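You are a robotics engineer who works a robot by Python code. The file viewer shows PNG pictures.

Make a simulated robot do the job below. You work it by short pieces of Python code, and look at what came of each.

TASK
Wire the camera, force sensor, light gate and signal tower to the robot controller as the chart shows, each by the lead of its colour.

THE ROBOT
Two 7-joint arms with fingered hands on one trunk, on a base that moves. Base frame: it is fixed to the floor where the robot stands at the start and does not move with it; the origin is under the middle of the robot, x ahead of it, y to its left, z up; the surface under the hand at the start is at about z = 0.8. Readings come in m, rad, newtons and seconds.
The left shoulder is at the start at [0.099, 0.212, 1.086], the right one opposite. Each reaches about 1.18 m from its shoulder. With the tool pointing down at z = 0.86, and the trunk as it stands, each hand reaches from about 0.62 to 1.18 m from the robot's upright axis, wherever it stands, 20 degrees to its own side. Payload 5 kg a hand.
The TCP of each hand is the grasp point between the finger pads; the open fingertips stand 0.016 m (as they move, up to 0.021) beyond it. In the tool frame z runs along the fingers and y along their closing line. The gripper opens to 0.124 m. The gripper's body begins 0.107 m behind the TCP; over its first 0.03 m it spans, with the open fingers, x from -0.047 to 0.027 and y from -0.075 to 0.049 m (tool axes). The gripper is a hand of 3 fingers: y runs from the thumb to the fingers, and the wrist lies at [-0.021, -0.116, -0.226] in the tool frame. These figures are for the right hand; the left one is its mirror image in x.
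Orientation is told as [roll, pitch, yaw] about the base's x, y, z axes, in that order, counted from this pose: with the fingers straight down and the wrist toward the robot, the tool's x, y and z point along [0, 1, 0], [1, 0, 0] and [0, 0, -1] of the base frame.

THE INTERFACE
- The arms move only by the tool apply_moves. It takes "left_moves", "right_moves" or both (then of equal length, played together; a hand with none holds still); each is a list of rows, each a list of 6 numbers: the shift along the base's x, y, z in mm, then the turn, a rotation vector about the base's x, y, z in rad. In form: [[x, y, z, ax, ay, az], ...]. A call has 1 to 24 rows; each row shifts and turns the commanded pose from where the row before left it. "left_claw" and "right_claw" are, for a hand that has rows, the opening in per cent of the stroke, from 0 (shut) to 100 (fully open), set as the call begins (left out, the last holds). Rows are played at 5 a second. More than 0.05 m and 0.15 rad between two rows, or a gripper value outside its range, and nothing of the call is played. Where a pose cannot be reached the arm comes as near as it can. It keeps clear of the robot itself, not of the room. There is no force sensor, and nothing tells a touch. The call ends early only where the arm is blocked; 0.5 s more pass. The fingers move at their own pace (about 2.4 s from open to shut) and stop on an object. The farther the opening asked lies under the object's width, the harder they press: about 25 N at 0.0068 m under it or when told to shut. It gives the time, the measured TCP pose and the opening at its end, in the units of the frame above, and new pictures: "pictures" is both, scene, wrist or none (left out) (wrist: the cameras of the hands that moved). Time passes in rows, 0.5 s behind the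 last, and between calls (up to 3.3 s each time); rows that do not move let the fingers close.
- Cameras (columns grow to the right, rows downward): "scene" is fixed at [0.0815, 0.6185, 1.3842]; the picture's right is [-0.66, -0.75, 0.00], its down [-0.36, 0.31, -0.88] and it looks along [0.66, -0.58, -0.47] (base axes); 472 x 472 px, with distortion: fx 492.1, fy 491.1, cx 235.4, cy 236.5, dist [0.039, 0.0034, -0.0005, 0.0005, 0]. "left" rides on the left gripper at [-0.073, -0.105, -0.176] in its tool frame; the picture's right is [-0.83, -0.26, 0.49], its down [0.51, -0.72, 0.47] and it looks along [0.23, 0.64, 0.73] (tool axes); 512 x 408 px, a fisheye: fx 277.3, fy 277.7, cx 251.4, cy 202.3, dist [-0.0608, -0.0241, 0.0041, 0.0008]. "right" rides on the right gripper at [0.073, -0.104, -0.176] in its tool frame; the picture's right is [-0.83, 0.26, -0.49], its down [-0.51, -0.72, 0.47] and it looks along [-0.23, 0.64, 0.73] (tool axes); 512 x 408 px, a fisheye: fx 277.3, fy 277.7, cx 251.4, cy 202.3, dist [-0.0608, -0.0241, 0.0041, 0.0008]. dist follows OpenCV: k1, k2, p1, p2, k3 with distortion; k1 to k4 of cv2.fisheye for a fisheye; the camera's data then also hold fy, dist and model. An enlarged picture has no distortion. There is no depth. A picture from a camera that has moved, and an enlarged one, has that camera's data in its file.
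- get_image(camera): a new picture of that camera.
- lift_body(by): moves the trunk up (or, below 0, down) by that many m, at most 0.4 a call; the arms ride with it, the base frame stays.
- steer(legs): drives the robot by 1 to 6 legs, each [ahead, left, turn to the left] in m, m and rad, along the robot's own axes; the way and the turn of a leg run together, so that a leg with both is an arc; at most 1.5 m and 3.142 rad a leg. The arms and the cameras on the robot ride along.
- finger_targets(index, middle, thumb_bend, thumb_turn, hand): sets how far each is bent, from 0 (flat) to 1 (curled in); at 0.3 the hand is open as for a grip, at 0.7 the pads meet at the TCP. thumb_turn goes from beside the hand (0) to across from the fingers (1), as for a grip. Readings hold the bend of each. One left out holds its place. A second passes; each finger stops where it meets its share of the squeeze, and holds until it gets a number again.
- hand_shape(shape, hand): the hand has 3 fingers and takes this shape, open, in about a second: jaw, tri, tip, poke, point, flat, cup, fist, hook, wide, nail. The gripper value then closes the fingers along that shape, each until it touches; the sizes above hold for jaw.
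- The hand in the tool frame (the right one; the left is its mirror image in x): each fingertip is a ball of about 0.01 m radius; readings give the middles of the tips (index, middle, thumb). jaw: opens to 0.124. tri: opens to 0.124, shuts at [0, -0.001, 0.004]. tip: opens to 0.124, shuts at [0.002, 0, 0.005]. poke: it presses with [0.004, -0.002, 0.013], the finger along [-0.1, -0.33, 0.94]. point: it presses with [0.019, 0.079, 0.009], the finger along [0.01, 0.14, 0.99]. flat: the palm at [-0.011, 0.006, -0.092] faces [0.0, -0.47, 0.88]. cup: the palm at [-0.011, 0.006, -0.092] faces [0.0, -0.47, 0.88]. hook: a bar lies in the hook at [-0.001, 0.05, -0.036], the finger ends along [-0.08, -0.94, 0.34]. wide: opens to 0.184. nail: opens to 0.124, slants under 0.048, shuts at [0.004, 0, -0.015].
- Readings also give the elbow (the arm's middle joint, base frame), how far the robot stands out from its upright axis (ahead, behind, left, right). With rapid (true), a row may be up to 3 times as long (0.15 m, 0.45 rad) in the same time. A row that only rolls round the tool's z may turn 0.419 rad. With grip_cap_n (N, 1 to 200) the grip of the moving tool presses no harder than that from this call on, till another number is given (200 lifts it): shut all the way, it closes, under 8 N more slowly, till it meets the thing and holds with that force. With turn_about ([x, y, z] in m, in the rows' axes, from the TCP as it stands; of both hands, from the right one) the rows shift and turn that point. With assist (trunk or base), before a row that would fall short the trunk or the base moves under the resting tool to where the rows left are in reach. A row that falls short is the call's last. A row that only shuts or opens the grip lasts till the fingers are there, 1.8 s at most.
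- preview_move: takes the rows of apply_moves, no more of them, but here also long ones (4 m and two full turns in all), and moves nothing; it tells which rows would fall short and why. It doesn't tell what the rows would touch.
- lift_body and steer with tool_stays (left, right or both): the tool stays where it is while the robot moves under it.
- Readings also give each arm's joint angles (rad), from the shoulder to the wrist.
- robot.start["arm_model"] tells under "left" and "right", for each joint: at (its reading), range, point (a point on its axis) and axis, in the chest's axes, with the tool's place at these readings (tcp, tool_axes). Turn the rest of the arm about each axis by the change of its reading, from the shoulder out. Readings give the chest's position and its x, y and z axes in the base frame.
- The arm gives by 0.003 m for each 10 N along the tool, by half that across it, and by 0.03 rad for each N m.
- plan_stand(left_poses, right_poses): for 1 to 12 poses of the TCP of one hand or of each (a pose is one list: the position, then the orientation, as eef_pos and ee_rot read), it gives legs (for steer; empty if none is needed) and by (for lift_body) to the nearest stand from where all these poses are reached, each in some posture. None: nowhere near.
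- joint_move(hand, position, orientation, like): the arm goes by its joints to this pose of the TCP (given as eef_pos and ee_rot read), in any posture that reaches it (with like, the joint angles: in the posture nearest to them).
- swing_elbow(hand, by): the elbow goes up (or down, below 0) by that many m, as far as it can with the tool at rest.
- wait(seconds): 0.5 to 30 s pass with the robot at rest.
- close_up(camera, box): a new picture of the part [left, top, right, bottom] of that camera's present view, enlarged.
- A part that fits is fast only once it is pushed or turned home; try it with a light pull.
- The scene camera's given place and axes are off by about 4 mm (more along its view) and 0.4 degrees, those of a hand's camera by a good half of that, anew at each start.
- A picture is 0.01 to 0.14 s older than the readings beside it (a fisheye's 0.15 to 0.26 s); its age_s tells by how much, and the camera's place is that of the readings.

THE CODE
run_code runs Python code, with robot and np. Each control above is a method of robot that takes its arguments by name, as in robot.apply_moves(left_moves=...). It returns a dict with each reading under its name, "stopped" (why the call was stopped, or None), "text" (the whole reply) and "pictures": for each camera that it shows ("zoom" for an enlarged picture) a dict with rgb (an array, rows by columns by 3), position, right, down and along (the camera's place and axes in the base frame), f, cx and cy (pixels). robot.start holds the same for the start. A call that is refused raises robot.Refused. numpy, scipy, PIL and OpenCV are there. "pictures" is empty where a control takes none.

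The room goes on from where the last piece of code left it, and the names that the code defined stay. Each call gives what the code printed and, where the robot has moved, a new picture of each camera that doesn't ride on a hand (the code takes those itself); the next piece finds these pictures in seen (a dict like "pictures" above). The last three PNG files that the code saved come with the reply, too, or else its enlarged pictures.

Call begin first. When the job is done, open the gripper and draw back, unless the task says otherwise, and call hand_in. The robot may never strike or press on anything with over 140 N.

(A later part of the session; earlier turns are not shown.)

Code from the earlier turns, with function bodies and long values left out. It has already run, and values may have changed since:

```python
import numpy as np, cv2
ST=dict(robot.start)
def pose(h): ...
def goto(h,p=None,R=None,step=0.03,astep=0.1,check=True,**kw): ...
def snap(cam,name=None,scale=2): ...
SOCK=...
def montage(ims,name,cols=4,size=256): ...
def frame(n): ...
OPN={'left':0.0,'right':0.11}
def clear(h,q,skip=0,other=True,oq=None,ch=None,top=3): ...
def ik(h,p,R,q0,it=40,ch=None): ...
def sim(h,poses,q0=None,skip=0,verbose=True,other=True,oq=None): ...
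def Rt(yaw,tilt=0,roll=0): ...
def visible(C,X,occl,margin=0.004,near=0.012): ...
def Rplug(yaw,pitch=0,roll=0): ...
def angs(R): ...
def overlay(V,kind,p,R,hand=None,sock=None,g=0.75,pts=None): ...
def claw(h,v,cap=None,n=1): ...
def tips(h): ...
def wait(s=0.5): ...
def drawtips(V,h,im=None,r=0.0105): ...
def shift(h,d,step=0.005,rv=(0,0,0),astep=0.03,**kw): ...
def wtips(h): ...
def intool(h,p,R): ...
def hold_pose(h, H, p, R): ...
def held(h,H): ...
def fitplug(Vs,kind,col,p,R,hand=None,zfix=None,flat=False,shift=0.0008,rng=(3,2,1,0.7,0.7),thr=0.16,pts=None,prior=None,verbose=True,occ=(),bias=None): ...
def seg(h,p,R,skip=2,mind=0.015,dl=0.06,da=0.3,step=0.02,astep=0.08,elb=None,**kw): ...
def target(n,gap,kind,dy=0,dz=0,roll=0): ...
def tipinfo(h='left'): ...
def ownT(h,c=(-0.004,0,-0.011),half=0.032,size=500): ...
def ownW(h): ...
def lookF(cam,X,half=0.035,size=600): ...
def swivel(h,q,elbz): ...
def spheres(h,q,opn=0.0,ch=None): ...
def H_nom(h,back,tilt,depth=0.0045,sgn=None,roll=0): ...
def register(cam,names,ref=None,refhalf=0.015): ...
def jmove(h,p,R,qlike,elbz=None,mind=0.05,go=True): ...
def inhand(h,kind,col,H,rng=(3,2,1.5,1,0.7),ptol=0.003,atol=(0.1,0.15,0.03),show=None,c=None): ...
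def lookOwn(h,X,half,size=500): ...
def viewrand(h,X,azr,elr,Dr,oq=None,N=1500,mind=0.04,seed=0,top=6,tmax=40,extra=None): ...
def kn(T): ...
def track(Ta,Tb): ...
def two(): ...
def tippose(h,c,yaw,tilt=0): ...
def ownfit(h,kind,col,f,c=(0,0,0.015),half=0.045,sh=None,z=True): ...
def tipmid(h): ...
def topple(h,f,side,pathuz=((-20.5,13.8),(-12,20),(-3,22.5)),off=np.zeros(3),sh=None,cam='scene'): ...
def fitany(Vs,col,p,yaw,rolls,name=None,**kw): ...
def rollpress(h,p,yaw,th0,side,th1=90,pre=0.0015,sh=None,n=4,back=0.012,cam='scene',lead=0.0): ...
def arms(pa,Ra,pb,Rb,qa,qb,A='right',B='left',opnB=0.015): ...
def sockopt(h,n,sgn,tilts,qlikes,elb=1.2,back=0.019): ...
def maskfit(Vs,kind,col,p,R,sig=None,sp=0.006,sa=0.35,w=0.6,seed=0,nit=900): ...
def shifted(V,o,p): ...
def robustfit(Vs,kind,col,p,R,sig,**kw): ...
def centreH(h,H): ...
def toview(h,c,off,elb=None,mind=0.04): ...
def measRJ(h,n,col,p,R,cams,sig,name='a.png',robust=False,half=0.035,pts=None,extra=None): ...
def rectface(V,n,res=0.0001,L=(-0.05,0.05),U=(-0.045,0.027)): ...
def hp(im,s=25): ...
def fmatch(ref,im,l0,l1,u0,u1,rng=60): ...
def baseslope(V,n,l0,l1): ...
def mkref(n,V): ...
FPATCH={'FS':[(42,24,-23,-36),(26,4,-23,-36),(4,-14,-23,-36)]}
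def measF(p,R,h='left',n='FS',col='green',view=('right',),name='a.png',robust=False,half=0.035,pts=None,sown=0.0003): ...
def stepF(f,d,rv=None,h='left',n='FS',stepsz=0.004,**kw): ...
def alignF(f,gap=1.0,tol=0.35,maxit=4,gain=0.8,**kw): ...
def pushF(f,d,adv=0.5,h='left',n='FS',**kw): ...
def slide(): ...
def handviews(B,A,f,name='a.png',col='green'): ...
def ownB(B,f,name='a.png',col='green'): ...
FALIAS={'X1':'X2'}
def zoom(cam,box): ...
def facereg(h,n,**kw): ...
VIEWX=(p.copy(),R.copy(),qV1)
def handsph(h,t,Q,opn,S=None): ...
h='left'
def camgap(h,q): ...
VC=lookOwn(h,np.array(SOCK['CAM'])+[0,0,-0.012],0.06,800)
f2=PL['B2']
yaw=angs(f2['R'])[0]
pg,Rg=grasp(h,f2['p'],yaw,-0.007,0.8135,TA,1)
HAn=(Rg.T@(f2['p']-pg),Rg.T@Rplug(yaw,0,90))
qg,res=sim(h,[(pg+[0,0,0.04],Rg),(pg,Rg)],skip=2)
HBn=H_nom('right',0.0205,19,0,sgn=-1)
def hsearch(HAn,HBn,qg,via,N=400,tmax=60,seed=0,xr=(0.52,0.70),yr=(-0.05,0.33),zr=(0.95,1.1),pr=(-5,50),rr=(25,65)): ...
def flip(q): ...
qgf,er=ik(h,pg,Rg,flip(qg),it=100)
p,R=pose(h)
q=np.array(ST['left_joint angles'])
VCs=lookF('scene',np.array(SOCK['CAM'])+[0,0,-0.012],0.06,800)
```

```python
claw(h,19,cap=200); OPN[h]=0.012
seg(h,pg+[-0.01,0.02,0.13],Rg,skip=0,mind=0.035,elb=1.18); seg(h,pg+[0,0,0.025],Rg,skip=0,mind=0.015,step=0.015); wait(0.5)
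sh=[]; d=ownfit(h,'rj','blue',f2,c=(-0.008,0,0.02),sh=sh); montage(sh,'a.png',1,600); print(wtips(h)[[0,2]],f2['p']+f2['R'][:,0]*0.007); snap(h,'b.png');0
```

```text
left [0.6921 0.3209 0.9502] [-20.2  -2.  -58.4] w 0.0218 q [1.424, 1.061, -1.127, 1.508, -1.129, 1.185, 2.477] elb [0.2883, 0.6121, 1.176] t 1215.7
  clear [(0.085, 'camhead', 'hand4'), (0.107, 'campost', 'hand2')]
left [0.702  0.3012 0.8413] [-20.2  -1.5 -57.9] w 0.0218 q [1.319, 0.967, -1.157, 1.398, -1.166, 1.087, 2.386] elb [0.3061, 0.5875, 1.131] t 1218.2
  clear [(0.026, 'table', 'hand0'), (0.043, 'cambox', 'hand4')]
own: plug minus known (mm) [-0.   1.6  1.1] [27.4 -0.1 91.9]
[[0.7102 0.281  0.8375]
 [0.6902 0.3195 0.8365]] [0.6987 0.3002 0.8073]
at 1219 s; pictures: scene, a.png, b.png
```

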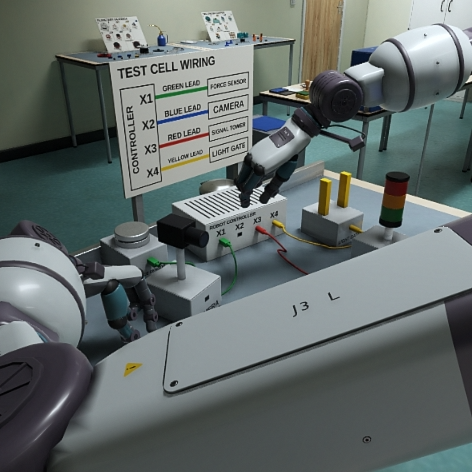

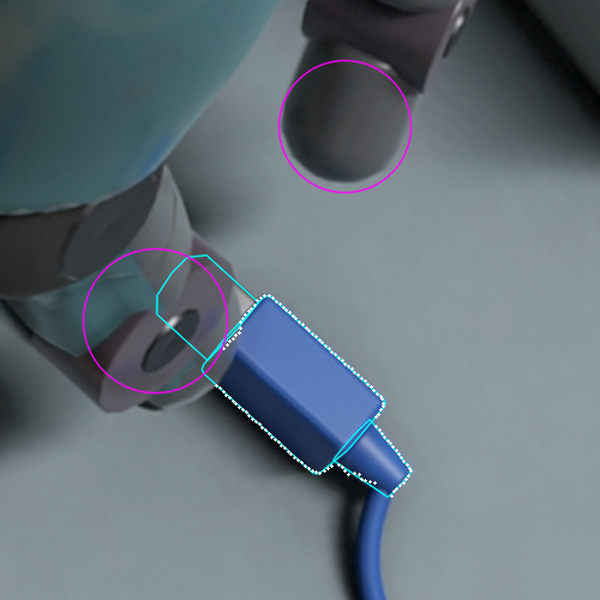

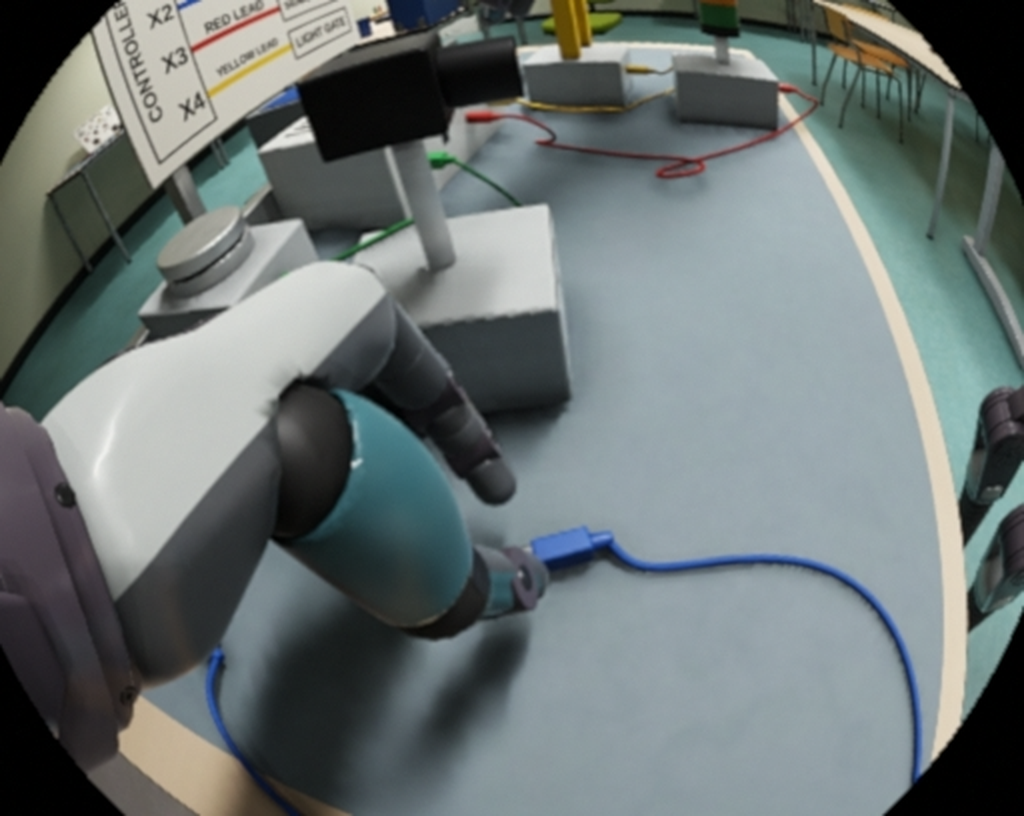

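```python
tg=f2['p']+d*[1,1,0]+f2['R'][:,0]*0.007; tg[2]=0.8128
shift(h,tg+[0,0,0.010]-tipmid(h),step=0.006); d=ownfit(h,'rj','blue',f2,c=(-0.008,0,0.015))
tg=f2['p']+d*[1,1,0]+f2['R'][:,0]*0.007; tg[2]=0.8125
shift(h,tg-tipmid(h),step=0.004); print(wtips(h)[[0,2]],tg)
claw(h,0,cap=6); wait(0.5); tipinfo(h); claw(h,0,cap=12); wait(0.5); tipinfo(h); OPN[h]=0
sh=[ownT(h,c=(-0.008,0,0.008),half=0.035)['rgb']]; H0=intool(h,f2['p']+d,f2['R'])
shift(h,[0,0,0.02],step=0.006); tipinfo(h)
HA=inhand(h,'rj','blue',H0,show=sh,c=(-0.012,0,0.008),atol=(0.1,0.15,0.15)); montage(sh,'a.png',2,600)
```

```text
shift [ -1.5   1.5 -14.2] got [ -2.1   1.3 -13.6] at [0.6999 0.3025 0.8276] w 0.0218
own: plug minus known (mm) [-0.5  1.3  1.6] [26.9 -0.3 91.5]
shift [  0.1  -0.  -10.9] got [  0.  -1. -10.] at [0.6999 0.3015 0.8176] w 0.0225
[[0.7081 0.2813 0.8138]
 [0.6862 0.3194 0.8133]] [0.6982 0.3015 0.8125]
t 1223.7 w 0.0004 [-0.0025  0.0088  0.0066] [ 0.0001 -0.0167  0.0043] d 25.7
t 1224.7 w 0.0015 [-0.0042  0.0072  0.0054] [-0.001  -0.0141  0.0029] d 21.7
shift [ 0.  0. 20.] got [-0.9 -1.4 18.4] at [0.6982 0.3011 0.8352] w 0.0001
t 1226.3 w 0.0001 [-0.0025  0.0079  0.0061] [-0.0013 -0.0153  0.0035] d 23.4
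inhand [-5.2 -2.1 14.6] tilt -18.4 yaw 8.7 pinch in plug [ 6.   8.  -3.3] ax [-0.33  0.1  -0.94]
at 1226 s; pictures: scene, a.png
```

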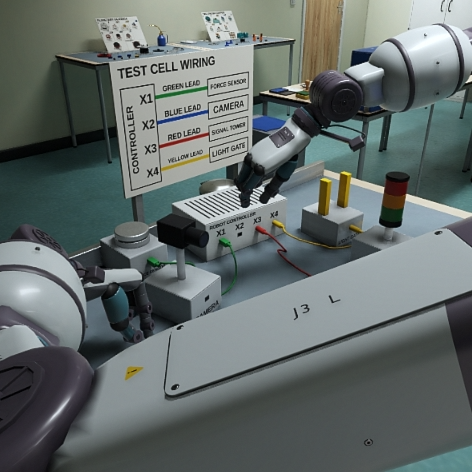

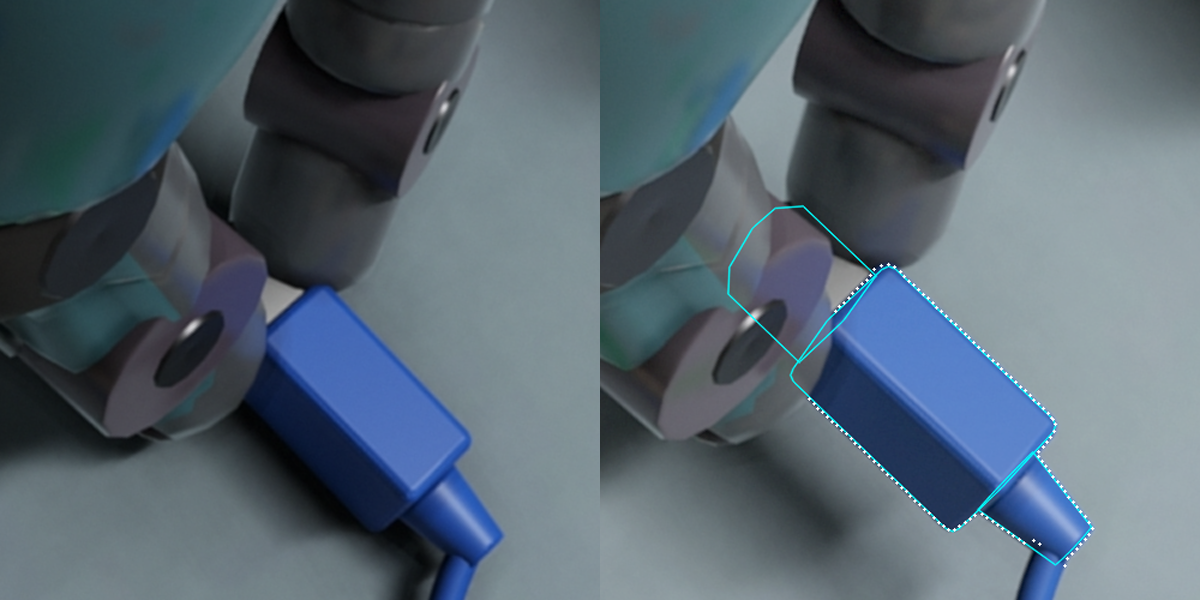

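```python
t_=tips(h); m=(t_[0]+t_[2])/2; HA=(m-HA[1]@np.array([0.0065,0.006,0]),HA[1]); print(held(h,HA)[0],angs(held(h,HA)[1]))
PH=np.array([0.59,0.21,1.02]); RH=Rplug(33,0,18)
ps=[hold_pose(h,HA,[0.67,0.30,0.91],Rplug(28,0,88)),hold_pose(h,HA,[0.62,0.27,0.98],Rplug(30,0,58)),hold_pose(h,HA,PH,RH)]
ql,res=sim(h,ps,skip=0); print(camgap(h,ql))
pb,Rb=hold_pose('right',HBn,PH,RH); up=-Rb[:,2]; ax=RH[:,0]
wr=[([0.68,-0.05,1.08],Rt(100,-20)),(pb+up*0.10-ax*0.02,Rb),(pb+up*0.035-ax*0.012,Rb),(pb,Rb)]
qr,res=sim('right',wr,oq=ql)
```

```text
[0.6871 0.3001 0.8255] [23.3 -1.6 94. ]
[0.6802 0.3027 0.9203] err 0.000 path (0.044, 'table', 'hand0') end [(0.081, 'camhead', 'hand4'), (0.086, 'cambox', 'hand0'), (0.098, 'campost', 'hand4')] q [ 1.3   1.11 -1.09  1.59 -1.1   0.99  2.47] elb [0.26 0.62 1.16]
[0.6274 0.2779 0.9902] err 0.000 path (0.084, 'camhead', 'hand4') end [(0.093, 'camhead', 'hand0'), (0.114, 'scenecam', 'upper4'), (0.141, 'cambox', 'hand0')] q [ 0.91  1.25 -0.79  1.76 -0.46  0.78  1.91] elb [0.17 0.66 1.16]
[0.5938 0.2231 1.0258] err 0.000 path (0.085, 'table', 'fore7') end [(0.085, 'table', 'fore7'), (0.098, 'camhead', 'hand0'), (0.162, 'cambox', 'hand1')] q [ 0.48  0.97 -0.42  1.77  0.06  0.96  1.25] elb [0.12 0.6  1.02]
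0.041792819234541013
[ 0.68 -0.05  1.08] err 0.000 path (0.111, 'camhead', 'hand4') end [(0.164, 'camhead', 'hand2'), (0.168, 'tower', 'hand3'), (0.219, 'lefthand0', 'hand2')] q [ 2.09  0.83 -1.74  1.91  1.87 -0.78 -0.9 ] elb [ 0.4  -0.54  1.34]
[0.5475 0.1407 1.1129] err 0.000 path (0.088, 'lefthand2', 'hand0') end [(0.088, 'lefthand2', 'hand0'), (0.162, 'camhead', 'hand1'), (0.179, 'tower', 'fore4')] q [ 1.88  0.64 -1.53  1.97  2.21 -0.7  -1.15] elb [ 0.46 -0.47  1.27]
[0.5599 0.1752 1.0556] err 0.000 path (0.037, 'lefthand0', 'hand0') end [(0.037, 'lefthand0', 'hand0'), (0.118, 'camhead', 'hand1'), (0.137, 'tower', 'fore4')] q [ 1.81  0.56 -1.57  1.89  2.16 -0.66 -1.2 ] elb [ 0.48 -0.43  1.24]
[0.5731 0.1979 1.0247] err 0.000 path (0.015, 'lefthand1', 'hand0') end [(0.015, 'lefthand1', 'hand0'), (0.094, 'camhead', 'hand3'), (0.115, 'tower', 'fore3')] q [ 1.77  0.5  -1.58  1.82  2.15 -0.65 -1.23] elb [ 0.49 -0.41  1.22]
at 1226 s; pictures: none, as the robot has not moved
```

```python
for p,R in ps: seg(h,p,R,skip=0,mind=0.02,step=0.015,astep=0.07,elb=1.13); tipinfo(h)
claw('right',24,cap=200)
for p,R in wr[:2]: seg('right',p,R,skip=0,mind=0.04,elb=1.24)
wait(0.5); pw,Rw=held(h,HA)
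Vs=[lookOwn('right',pw-0.012*Rw[:,0],0.04,600),lookOwn('left',pw-0.012*Rw[:,0],0.035,600)]
g=fitplug(Vs,'rj','blue',pw,Rw,shift=np.repeat([0.001,0.001],2),rng=(5,4,3,2,1,0.7),prior=(0.003,0.15)); montage(g['ims'],'a.png',2,600); print(pw,angs(Rw)); snap('right','b.png');0
```

```text
left [0.6802 0.303  0.9214] [-19.5  -7.4 -53.2] w 0.0001 q [1.306, 1.107, -1.086, 1.593, -1.108, 0.997, 2.477] elb [0.2604, 0.6275, 1.1598] t 1228.2
  clear [(0.081, 'camhead', 'hand4'), (0.087, 'cambox', 'hand0')]
t 1228.2 w 0.0001 [-0.0032  0.0087  0.006 ] [-0.0013 -0.0153  0.0035] d 24.2
left [0.6276 0.2782 0.9898] [-25.1 -37.1 -49.2] w 0.0003 q [0.929, 1.255, -0.803, 1.765, -0.45, 0.778, 1.904] elb [0.1686, 0.6563, 1.1596] t 1230.8
  clear [(0.092, 'camhead', 'hand0'), (0.113, 'scenecam', 'upper4')]
t 1230.8 w 0.0003 [-0.0043  0.0081  0.0058] [-0.0013 -0.0153  0.0035] d 23.7
left [0.5958 0.2238 1.0257] [-52.9 -74.8 -21.3] w 0.0006 q [0.702, 1.134, -0.775, 1.772, 0.356, 0.998, 1.005] elb [0.1492, 0.6342, 1.091] t 1235.9
  clear [(0.088, 'table', 'fore7'), (0.099, 'camhead', 'hand0')]
t 1235.9 w 0.0006 [-0.0043  0.0081  0.0058] [-0.0013 -0.0153  0.0035] d 23.7
right [ 0.6807 -0.0482  1.0807] [-19.9   0.2  99.9] w 0.0264 q [1.868, 0.836, -1.461, 1.915, 1.735, -0.941, -0.848] elb [0.4029, -0.5415, 1.2727] t 1241.1
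  clear [(0.163, 'camhead', 'hand2'), (0.169, 'tower', 'hand3')]
right [0.5461 0.1394 1.1142] [-18.4 -21.5 120.6] w 0.0264 q [1.705, 0.62, -1.318, 1.976, 2.026, -0.833, -1.028] elb [0.4554, -0.4619, 1.2033] t 1245.3
  clear [(0.09, 'lefthand2', 'hand0'), (0.15, 'tower', 'fore3')]
fit [0.5902 0.2116 1.0217] [35.2  0.3 17.8] n [83, 122] med 0.04 offs [[0.1, 0.7], [0.0, -0.7]] bias [0.06 0.09]
[0.5907 0.2113 1.0209] [32.9 -0.1 18.1]
at 1246 s; pictures: scene, a.png, b.png
```

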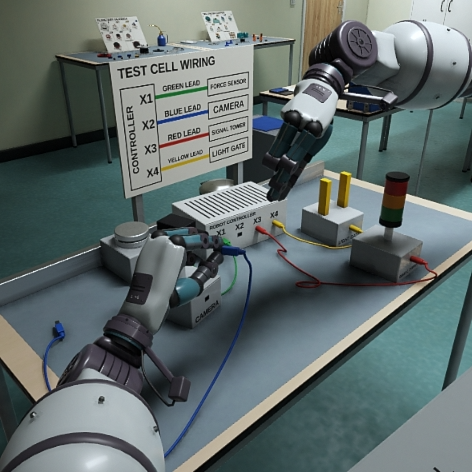

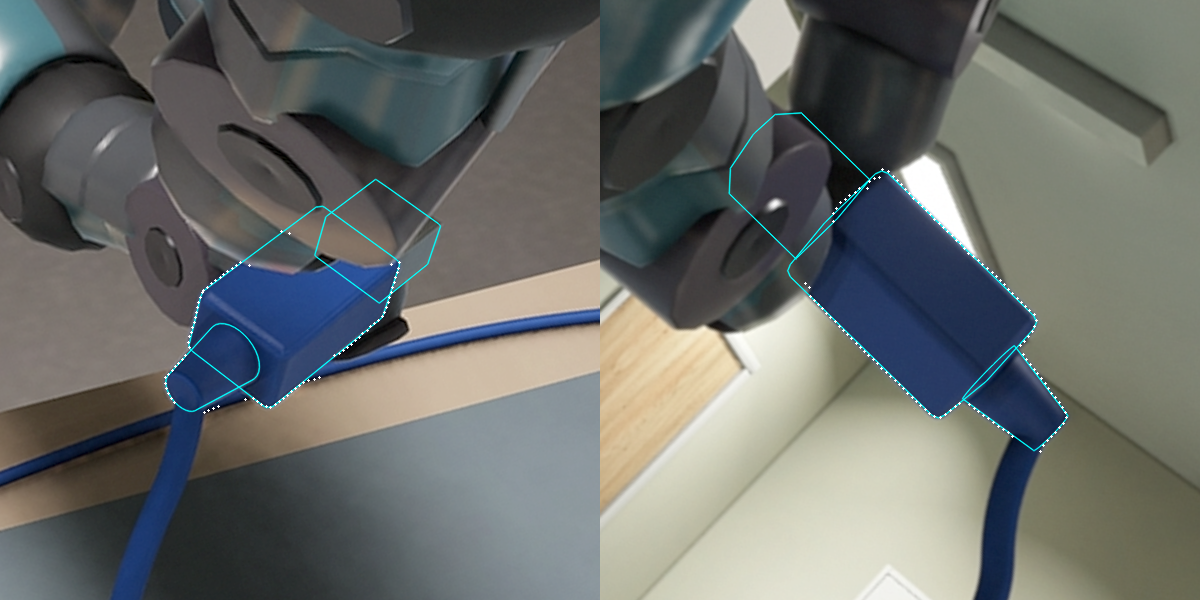

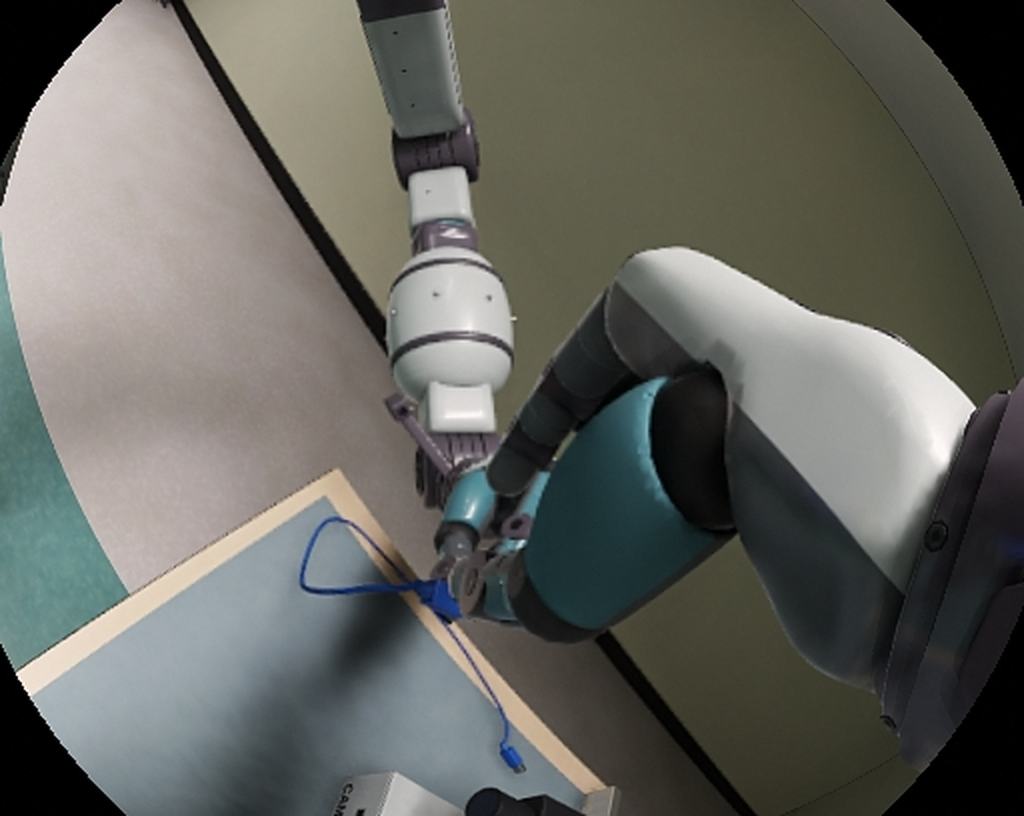

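```python
B='right'; pw,Rw=g['p'],g['R']; pb,Rb=hold_pose(B,HBn,pw,Rw); up=-Rb[:,2]; ax=Rw[:,0]
for (p,R),md in zip([(pb+up*0.035-ax*0.012,Rb),(pb+up*0.015-ax*0.004,Rb)],(0.015,0.004)): seg(B,p,R,skip=0,mind=md,step=0.02 if md>0.01 else 0.008)
wait(0.5); tipinfo('left'); g=ownB(B,dict(p=pw,R=Rw),'b.png',col='blue'); print((g['pB']-pw)*1000,angs(g['R']))
pb,Rb=hold_pose(B,H_nom('right',0.020,19,0.0005,sgn=-1),g['pB'],Rw); goto(B,pb,Rb,step=0.006,astep=0.04); wait(0.5); print(clear(B,ST[B+'_joint angles']))
g=ownB(B,dict(p=g['p'],R=Rw),'a.png',col='blue')
X=g['p']-0.014*g['R'][:,0]; V2=lookOwn('left',X,0.035,600); V3=lookF('scene',X,0.035,600)
montage([drawtips(V,B,overlay(V,'rj',g['p'],g['R']),r=0.01) for V in (V2,V3)],'c.png',2,600)
```

```text
right [0.5621 0.1749 1.0561] [-18.4 -22.1 122.7] w 0.0264 q [1.632, 0.532, -1.347, 1.868, 2.011, -0.833, -1.138] elb [0.4638, -0.4274, 1.1682] t 1247.5
  clear [(0.037, 'lefthand0', 'hand0'), (0.102, 'tower', 'fore3')]
right [0.568  0.1888 1.0397] [-18.3 -21.4 123. ] w 0.0264 q [1.628, 0.497, -1.374, 1.829, 2.002, -0.82, -1.157] elb [0.4743, -0.4095, 1.1629] t 1248.6
  clear [(0.024, 'lefthand0', 'hand0'), (0.092, 'tower', 'fore3')]
t 1249.1 w 0.0007 [-0.0043  0.0081  0.0058] [-0.0013 -0.0153  0.0035] d 23.7
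fit [0.5896 0.2112 1.0213] [35.2  1.  17.8] n [72] med 0.04 offs [[-0.0, 0.0]] bias [0.08]
pinch in plug [-29.9   0.3  15. ] line [ 0.01 -1.   -0.04]
[-0.5578 -0.3955 -0.391 ] [35.2  1.  17.8]
[(0.015, 'lefthand1', 'hand0'), (0.082, 'tower', 'fore3'), (0.09, 'camhead', 'hand3')]
fit [0.5909 0.211  1.0212] [35.6  0.6 17.9] n [87] med 0.04 offs [[0.0, 0.0]] bias [0.04]
pinch in plug [-18.5   0.9  -1. ] line [ 0.01 -1.   -0.04]
Traceback (most recent call last):
  File "code277", line 7, in <module>
    montage([drawtips(V,B,overlay(V,'rj',g['p'],g['R']),r=0.01) for V in (V2,V3)],'c.png',2,600)
             ~~~~~~~~^^^^^^^^^^^^^^^^^^^^^^^^^^^^^^^^^^^^^^^^^^
  File "code25", line 5, in drawtips
    im=gam(V['rgb']).copy() if im is None else im; t,Q=V['poses'][h]
                                                       ~~~~~~~~~~^^^
KeyError: 'right'
at 1251 s; pictures: scene, b.png, a.png
```

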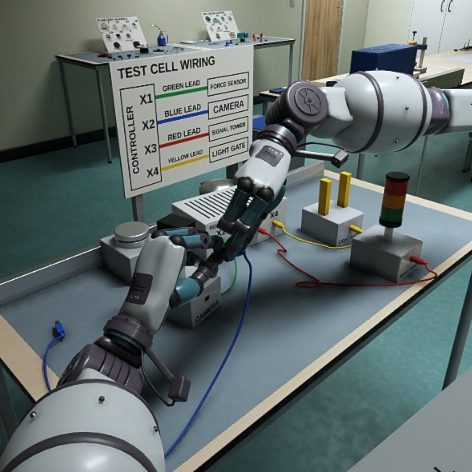

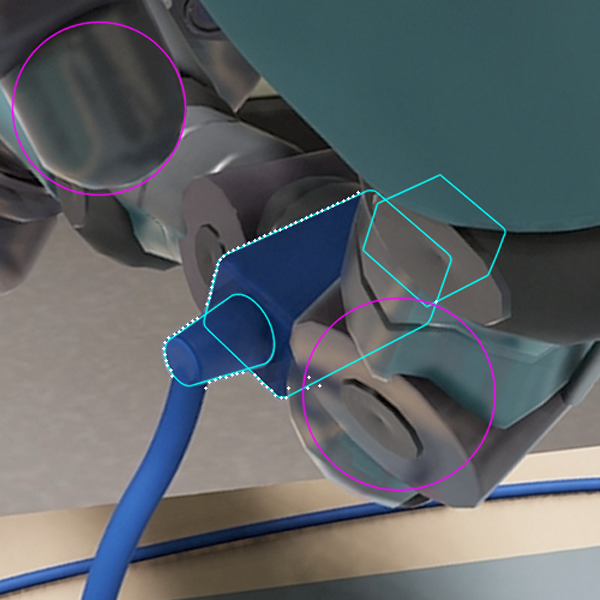

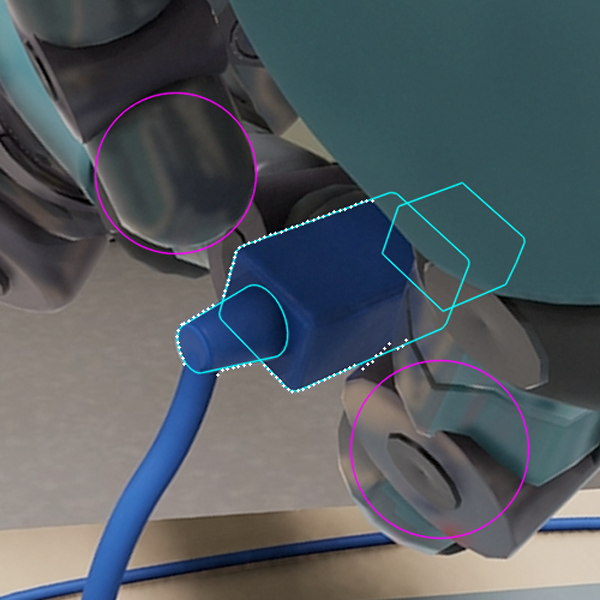

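```python
shift(B,-g['R'][:,0]*0.001+g['R'][:,2]*0.0005); HB0=intool(B,g['pB'],g['R'])
claw('left',0,cap=4); claw(B,0,cap=6); wait(1); tipinfo(B); claw(B,0,cap=10); wait(.5); tipinfo(B); OPN[B]=0.002
if ST['right_gripper_width']>0.006:
    claw('left',14,cap=200); OPN['left']=0.006; claw(B,0,cap=18); tipinfo(B)
    pl,Rl=pose('left'); ax=g['R'][:,0]
    shift('left',ax*0.012-Rl[:,2]*0.02,step=0.006); seg('left',pl+ax*0.015-Rl[:,2]*0.08+[0,0,0.03],Rl,skip=0,mind=0.01)
    sh=[]; HB=inhand(B,'rj','blue',HB0,show=sh,c=(0,0,0.004),atol=(0.1,0.1,0.1)); tipinfo(B)
    pw,Rw=held(B,HB); Vs=[lookOwn(B,pw-0.018*Rw[:,0],0.03,600),lookOwn('left',pw-0.008*Rw[:,0],0.035,600),lookF('scene',pw-0.008*Rw[:,0],0.035,600)]
    montage([overlay(V,'rj',pw,Rw) for V in Vs],'a.png',3,600); print(pw,angs(Rw))
```

```text
shift [-0.7 -0.7  0.5] got [-1.7 -0.6 -0.5] at [0.5741 0.1993 1.0247] w 0.0264
t 1254.7 w 0.0095 [0.0028 0.0123 0.0053] [ 0.0004 -0.0183  0.0038] d 30.7
t 1255.6 w 0.0099 [0.0026 0.0124 0.0051] [-0.0003 -0.0177  0.0047] d 30.2
t 1258.0 w 0.0092 [0.0035 0.0116 0.0036] [ 0.0005 -0.0174  0.0039] d 29.2
shift [ 4.8 26.1  3.2] got [ 4.8 26.7  1.8] at [0.5997 0.2506 1.028 ] w 0.0176
left [0.5869 0.3088 1.0703] [-53.2 -75.  -21.3] w 0.0176 q [0.67, 1.278, -0.717, 1.744, 0.424, 1.117, 1.077] elb [0.1285, 0.6621, 1.1491] t 1261.6
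  clear [(0.069, 'righthand5', 'hand0'), (0.116, 'scenecam', 'upper4')]
inhand [-17.2  -0.4   8.9] tilt 19.0 yaw 2.7 pinch in plug [-19.9  -1.6  -1.4] ax [ 0.04  1.   -0.02]
t 1261.6 w 0.0088 [0.0035 0.0116 0.0036] [ 0.0005 -0.0174  0.0039] d 29.2
[0.5897 0.2103 1.0215] [35.7  0.5 21.6]
at 1262 s; pictures: scene, a.png
```

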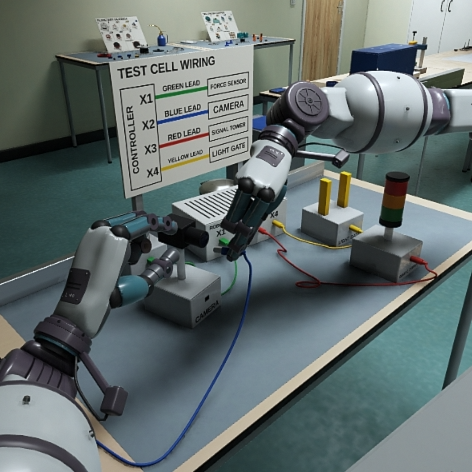

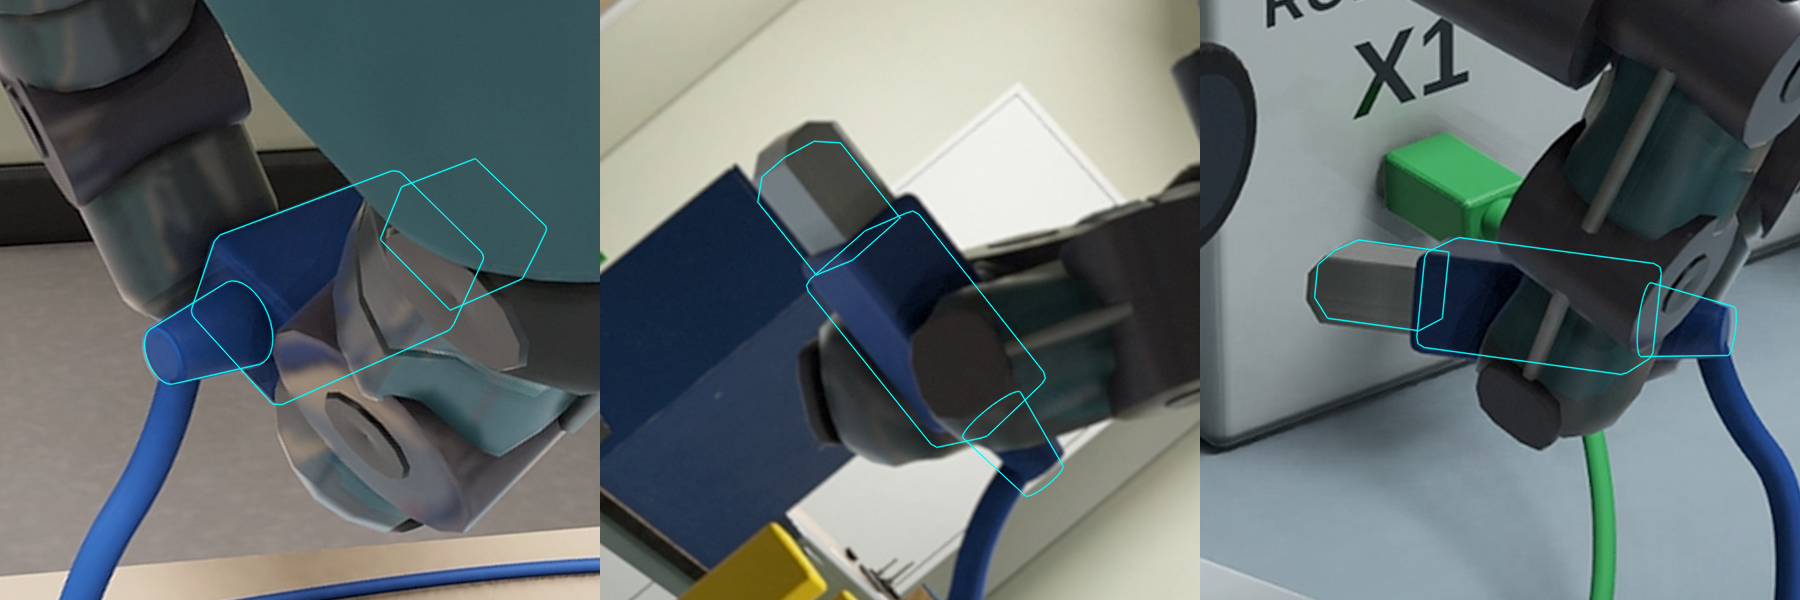

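```python
pT,RT=target('X2',0.001,'rj'); tB,QB=hold_pose(B,HB,pT,RT); q,er=ik(B,tB,QB,np.array(ST['right_joint angles']),it=200)
for e in (1.18,1.22,1.26,1.3):
    q2=swivel(B,q,e); print(e,q2.round(2),clear(B,q2,0,False,top=4))
wp=[((0.60,0.08,0.98),20,8),((0.66,-0.02,0.96),3,0),((0.76,-0.06,0.95),-4,0)]
for p,y,ro in wp: seg(B,*hold_pose(B,HB,p,Rplug(y,0,ro)),skip=2,mind=0.025,step=0.012,astep=0.06,elb=1.26); tipinfo(B)
wait(0.5); snap('left','b.png');0
```

```text
1.18 [ 1.67  0.62 -1.62  1.41  1.62 -0.64 -0.89] [(0.006, 'grn1', 'hand2'), (0.012, 'red3', 'hand3'), (0.015, 'ctrl', 'hand5'), (0.021, 'tower', 'fore4')]
1.22 [ 1.79  0.61 -1.81  1.41  1.76 -0.54 -0.92] [(0.006, 'grn1', 'hand2'), (0.012, 'red3', 'hand3'), (0.015, 'ctrl', 'hand5'), (0.032, 'table', 'hand0')]
1.26 [ 1.9   0.57 -2.    1.41  1.93 -0.44 -0.98] [(0.006, 'grn1', 'hand2'), (0.012, 'red3', 'hand3'), (0.015, 'ctrl', 'hand5'), (0.032, 'table', 'hand0')]
1.3 [ 2.01  0.52 -2.19  1.41  2.19 -0.34 -1.12] [(0.006, 'grn1', 'hand2'), (0.012, 'red3', 'hand3'), (0.015, 'ctrl', 'hand5'), (0.032, 'table', 'hand0')]
right [0.5818 0.0743 0.9833] [-18.5  -8.2 107. ] w 0.0088 q [1.874, 0.707, -1.733, 2.03, 1.677, -0.585, -0.768] elb [0.4403, -0.4912, 1.2633] t 1267.4
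  clear [(0.123, 'tower', 'fore5'), (0.126, 'camhead', 'hand5')]
t 1267.4 w 0.0088 [0.0035 0.0116 0.0036] [-0.0003 -0.0171  0.0033] d 29.0
right [ 0.6404 -0.0189  0.9631] [-18.7   0.   90.4] w 0.0088 q [1.923, 0.799, -1.799, 2.021, 1.381, -0.648, -0.412] elb [0.4127, -0.5284, 1.2794] t 1270.1
  clear [(0.119, 'camhead', 'hand5'), (0.121, 'tower', 'fore5')]
t 1270.1 w 0.0088 [0.0035 0.0116 0.0036] [-0.0003 -0.0171  0.0033] d 29.0
right [ 0.7414 -0.058   0.9527] [-19.    0.6  83.4] w 0.0088 q [1.923, 0.761, -1.789, 1.789, 1.504, -0.639, -0.538] elb [0.4264, -0.5152, 1.276] t 1272.9
  clear [(0.094, 'tower', 'hand13'), (0.131, 'camhead', 'hand4')]
t 1272.9 w 0.0088 [0.0035 0.0116 0.0036] [-0.0003 -0.0171  0.0033] d 29.0
at 1273 s; pictures: scene, b.png
```

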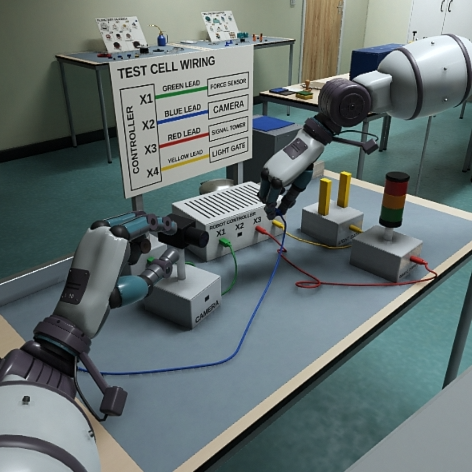

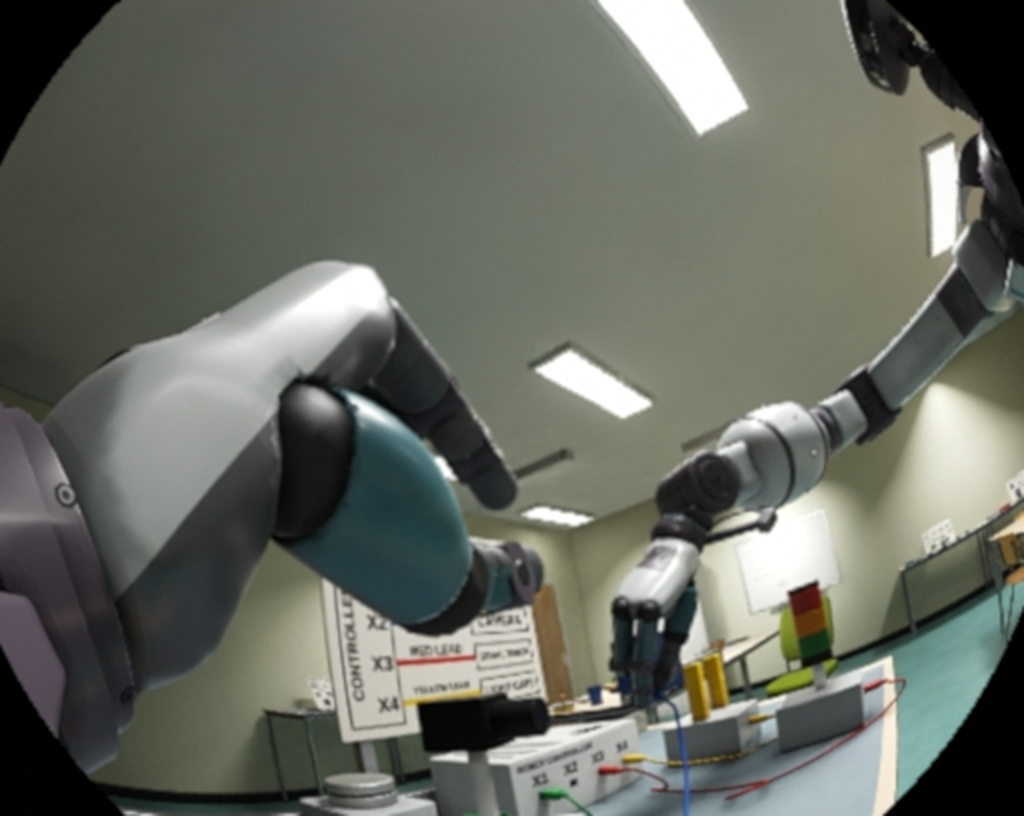

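```python
qX2=swivel(B,q,1.24); Xv=np.array(SOCK['X2'])+frame('X2')@[-0.008,0,0]
occ=spheres(B,qX2,0.002)[:2]
def ex(q,C): return q[5]>0 and min(visible(C,np.array(SOCK['X2'])+frame('X2')@v,occ,near=0.014) for v in ([-0.003,0,-0.005],[-0.018,0,0.002]))>0.0005
claw('left',5); OPN['left']=0
cands=viewrand('left',Xv,(92,102),(18,38),(0.22,0.4),oq=qX2,tmax=50,extra=ex)
```

```text
2.19 az 93 el 38 D 0.35 [0.903 0.011 0.988] [  36.  -13. -126.] (0.043, 'righthand9', 'hand2') [ 1.64  0.41 -1.24  0.91 -0.89  1.22  1.04]
2.21 az 93 el 37 D 0.35 [0.903 0.017 0.989] [  37.  -14. -126.] (0.044, 'camhead', 'hand13') [ 1.64  0.42 -1.23  0.92 -0.88  1.21  1.03]
2.22 az 93 el 19 D 0.36 [0.96  0.089 0.97 ] [  41.  -42. -108.] (0.05, 'camhead', 'hand13') [ 1.49  0.43 -1.06  0.7  -0.48  1.13  0.93]
2.22 az 92 el 37 D 0.35 [ 0.863 -0.002  1.043] [  59.   -9. -146.] (0.044, 'camhead', 'hand13') [ 1.55  0.47 -1.07  1.06 -0.82  1.3   0.65]
2.22 az 93 el 24 D 0.35 [0.899 0.051 1.029] [  65.  -29. -138.] (0.045, 'camhead', 'hand13') [ 1.46  0.46 -0.98  0.88 -0.56  1.31  0.63]
2.23 az 92 el 19 D 0.35 [0.956 0.081 0.966] [  39.  -42. -110.] (0.046, 'fsdisc', 'hand3') [ 1.51  0.38 -1.07  0.6  -0.49  1.23  0.93]
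at 1275 s; pictures: scene
```

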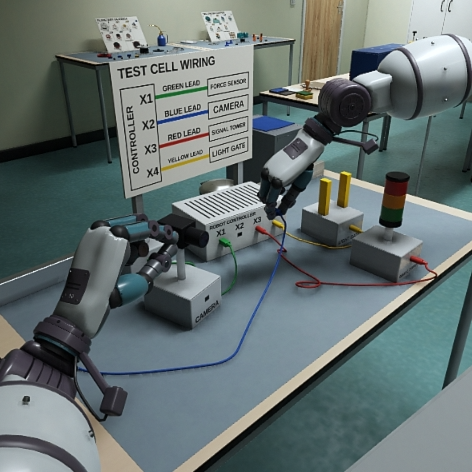

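```python
pV,RV,qV=VIEWX; pV=pV+[-0.004,0,0.03]; qVf,er=ik('left',pV,RV,flip(qV),it=100); print(qVf.round(2),er,clear('left',qVf,0,True,qX2))
pl,Rl=pose('left')
wl=[(pl+[0.08,0.0,0.06],Rl),(pV+[-0.03,0.08,0.1],RV),(pV+[0,0,0.04],RV),(pV,RV)]
q_,res=sim('left',wl)
```

```text
[ 1.37  0.4  -0.74  0.79 -0.69  1.31  1.02] 2.4457215678837288e-05 [(0.051, 'camhead', 'hand13'), (0.084, 'campost', 'hand13'), (0.084, 'fsdisc', 'hand3')]
[0.6677 0.3074 1.1301] err 0.000 path (0.12, 'scenecam', 'upper4') end [(0.137, 'scenecam', 'upper4'), (0.162, 'camhead', 'hand1'), (0.195, 'table', 'fore7')] q [ 0.89  1.18 -0.73  1.63  0.32  1.04  1.28] elb [0.18 0.65 1.13]
[0.8852 0.161  1.1081] err 0.000 path (0.089, 'camhead', 'hand1') end [(0.11, 'camhead', 'hand3'), (0.135, 'chart', 'hand1'), (0.164, 'campost', 'hand3')] q [ 1.49  0.66 -0.98  1.01 -0.4   1.23  1.08] elb [0.42 0.48 1.14]
[0.9152 0.081  1.0481] err 0.000 path (0.052, 'camhead', 'hand13') end [(0.052, 'camhead', 'hand13'), (0.096, 'campost', 'hand13'), (0.104, 'chart', 'hand3')] q [ 1.48  0.49 -1.01  0.86 -0.43  1.22  0.99] elb [0.45 0.41 1.11]
[0.9152 0.081  1.0081] err 0.000 path (0.051, 'camhead', 'hand13') end [(0.051, 'camhead', 'hand13'), (0.084, 'campost', 'hand13'), (0.084, 'fsdisc', 'hand3')] q [ 1.45  0.46 -1.01  0.79 -0.43  1.26  0.93] elb [0.45 0.4  1.1 ]
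at 1275 s; pictures: none, as the robot has not moved
```

```python
for p,R in wl: seg('left',p,R,skip=0,mind=0.035)
wait(1.0); L1=snap('left'); F=frame('X2'); S=np.array(SOCK['X2'])
sh=register('left',['X2'],ref=np.array(SOCK['X1'])+F@[0,0.03,0.045]); V=lookF('left',S+[-0.01,0,0],0.06,700)
montage([V['rgb'],sh[0],sh[1]],'a.png',3,600); tipinfo('right')
```

```text
left [0.6677 0.3072 1.1312] [-53.  -74.9 -21.5] w 0.007 q [0.888, 1.176, -0.723, 1.63, 0.318, 1.037, 1.286] elb [0.178, 0.6445, 1.1291] t 1276.9
  clear [(0.137, 'scenecam', 'upper4'), (0.163, 'camhead', 'hand1')]
left [0.8859 0.1627 1.1084] [  46.5  -47.8 -119.9] w 0.007 q [1.484, 0.658, -0.977, 1.002, -0.394, 1.246, 1.073] elb [0.4215, 0.4809, 1.1334] t 1282.5
  clear [(0.11, 'camhead', 'hand3'), (0.135, 'chart', 'hand1')]
left [0.9145 0.0802 1.0472] [  46.6  -47.3 -119.6] w 0.007 q [1.47, 0.496, -1.0, 0.862, -0.433, 1.215, 0.986] elb [0.452, 0.4143, 1.1131] t 1284.6
  clear [(0.051, 'camhead', 'hand13'), (0.094, 'campost', 'hand13')]
left [0.9155 0.0822 1.0082] [  46.3  -47.7 -119.5] w 0.007 q [1.445, 0.461, -0.998, 0.782, -0.433, 1.262, 0.932] elb [0.4551, 0.3994, 1.1016] t 1285.5
  clear [(0.051, 'camhead', 'hand13'), (0.084, 'campost', 'hand13')]
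 reg left X2 [-1.55  0.17] score 0.77
t 1286.5 w 0.0092 [0.0035 0.0116 0.0036] [-0.0003 -0.0171  0.0033] d 29.0
at 1286 s; pictures: scene, a.png
```

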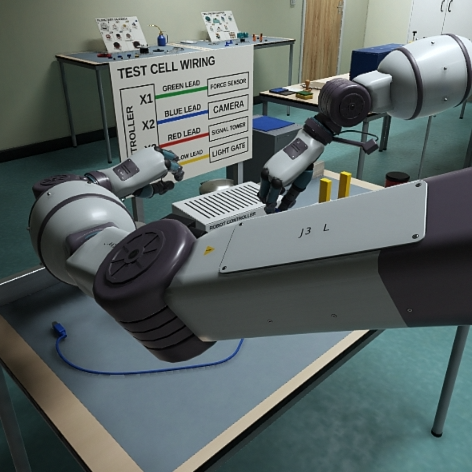

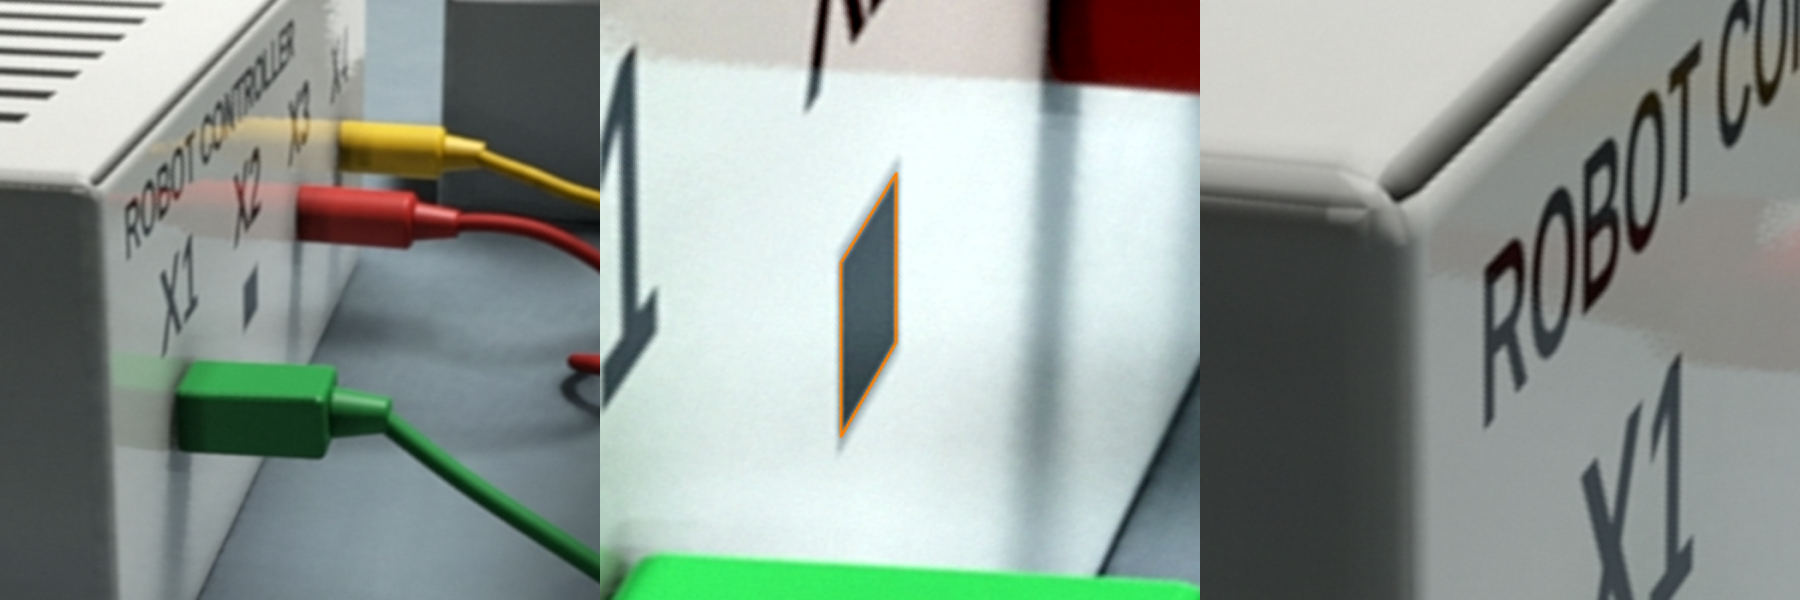

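```python
p1,R1_=target('X2',0.018,'rj'); t1,Q1=hold_pose(B,HB,p1,R1_)
seg(B,t1+[-0.004,0,0.05],Q1,step=0.012,mind=0.02); seg(B,t1+[0,0,0.015],Q1,step=0.008,mind=0.008); seg(B,t1,Q1,step=0.005,mind=0.004); wait(0.5)
FALIAS['X2']='X3'; FPATCH['X3']=[(12,-12,26,9),(12,0,26,9)]
KW=dict(h='right',n='X2',col='blue',view=('left',))
p,R=held(B,HB); f=measF(p,R,robust=True,**KW)
montage([lookOwn(B,p,0.08,700)['rgb'],lookF('left',p,0.06,700)['rgb']],'b.png',2,700)
```

```text
right [ 0.8138 -0.064   0.8956] [-19.   -0.1  83.3] w 0.0092 q [1.808, 0.667, -1.742, 1.531, 1.651, -0.606, -0.789] elb [0.4446, -0.4795, 1.2347] t 1288.9
  clear [(0.043, 'ctrl', 'hand2'), (0.054, 'grn1', 'hand2')]
right [ 0.8145 -0.0621  0.863 ] [-18.7   0.2  83.1] w 0.0092 q [1.775, 0.644, -1.756, 1.487, 1.655, -0.578, -0.817] elb [0.4541, -0.4693, 1.2171] t 1290.3
  clear [(0.023, 'grn1', 'hand2'), (0.029, 'red3', 'hand3')]
right [ 0.8175 -0.0633  0.8482] [-19.1   0.1  83.4] w 0.0092 q [1.747, 0.637, -1.747, 1.464, 1.656, -0.567, -0.85] elb [0.4521, -0.4667, 1.2106] t 1291.4
  clear [(0.01, 'grn1', 'hand2'), (0.014, 'red3', 'hand3')]
 drift left [ 0.41 -0.04] 0.98
 facereg [([0.9, 1.5], 0.94), ([0.9, 1.4], 0.96)] [-0.6  -0.99 -1.07]
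maskfit [ 0.8375 -0.0633  0.8454] [2.6 0.5 4.6] [[0.0, 0.0], [-0.0, -0.1]] -39.5
fit [ 0.8364 -0.0666  0.8433] [-3.9 -0.8 -2.8] n [57, 62] med 0.04 offs [[-0.0, -0.0], [-0.1, 0.1]] bias [-0.    0.07]
tip rel socket [ahead,left,up] mm [-17.33  -1.04  -1.33] yaw,pitch,roll [ 0.  -0.8 -2.8]
at 1292 s; pictures: scene, a.png, b.png
```

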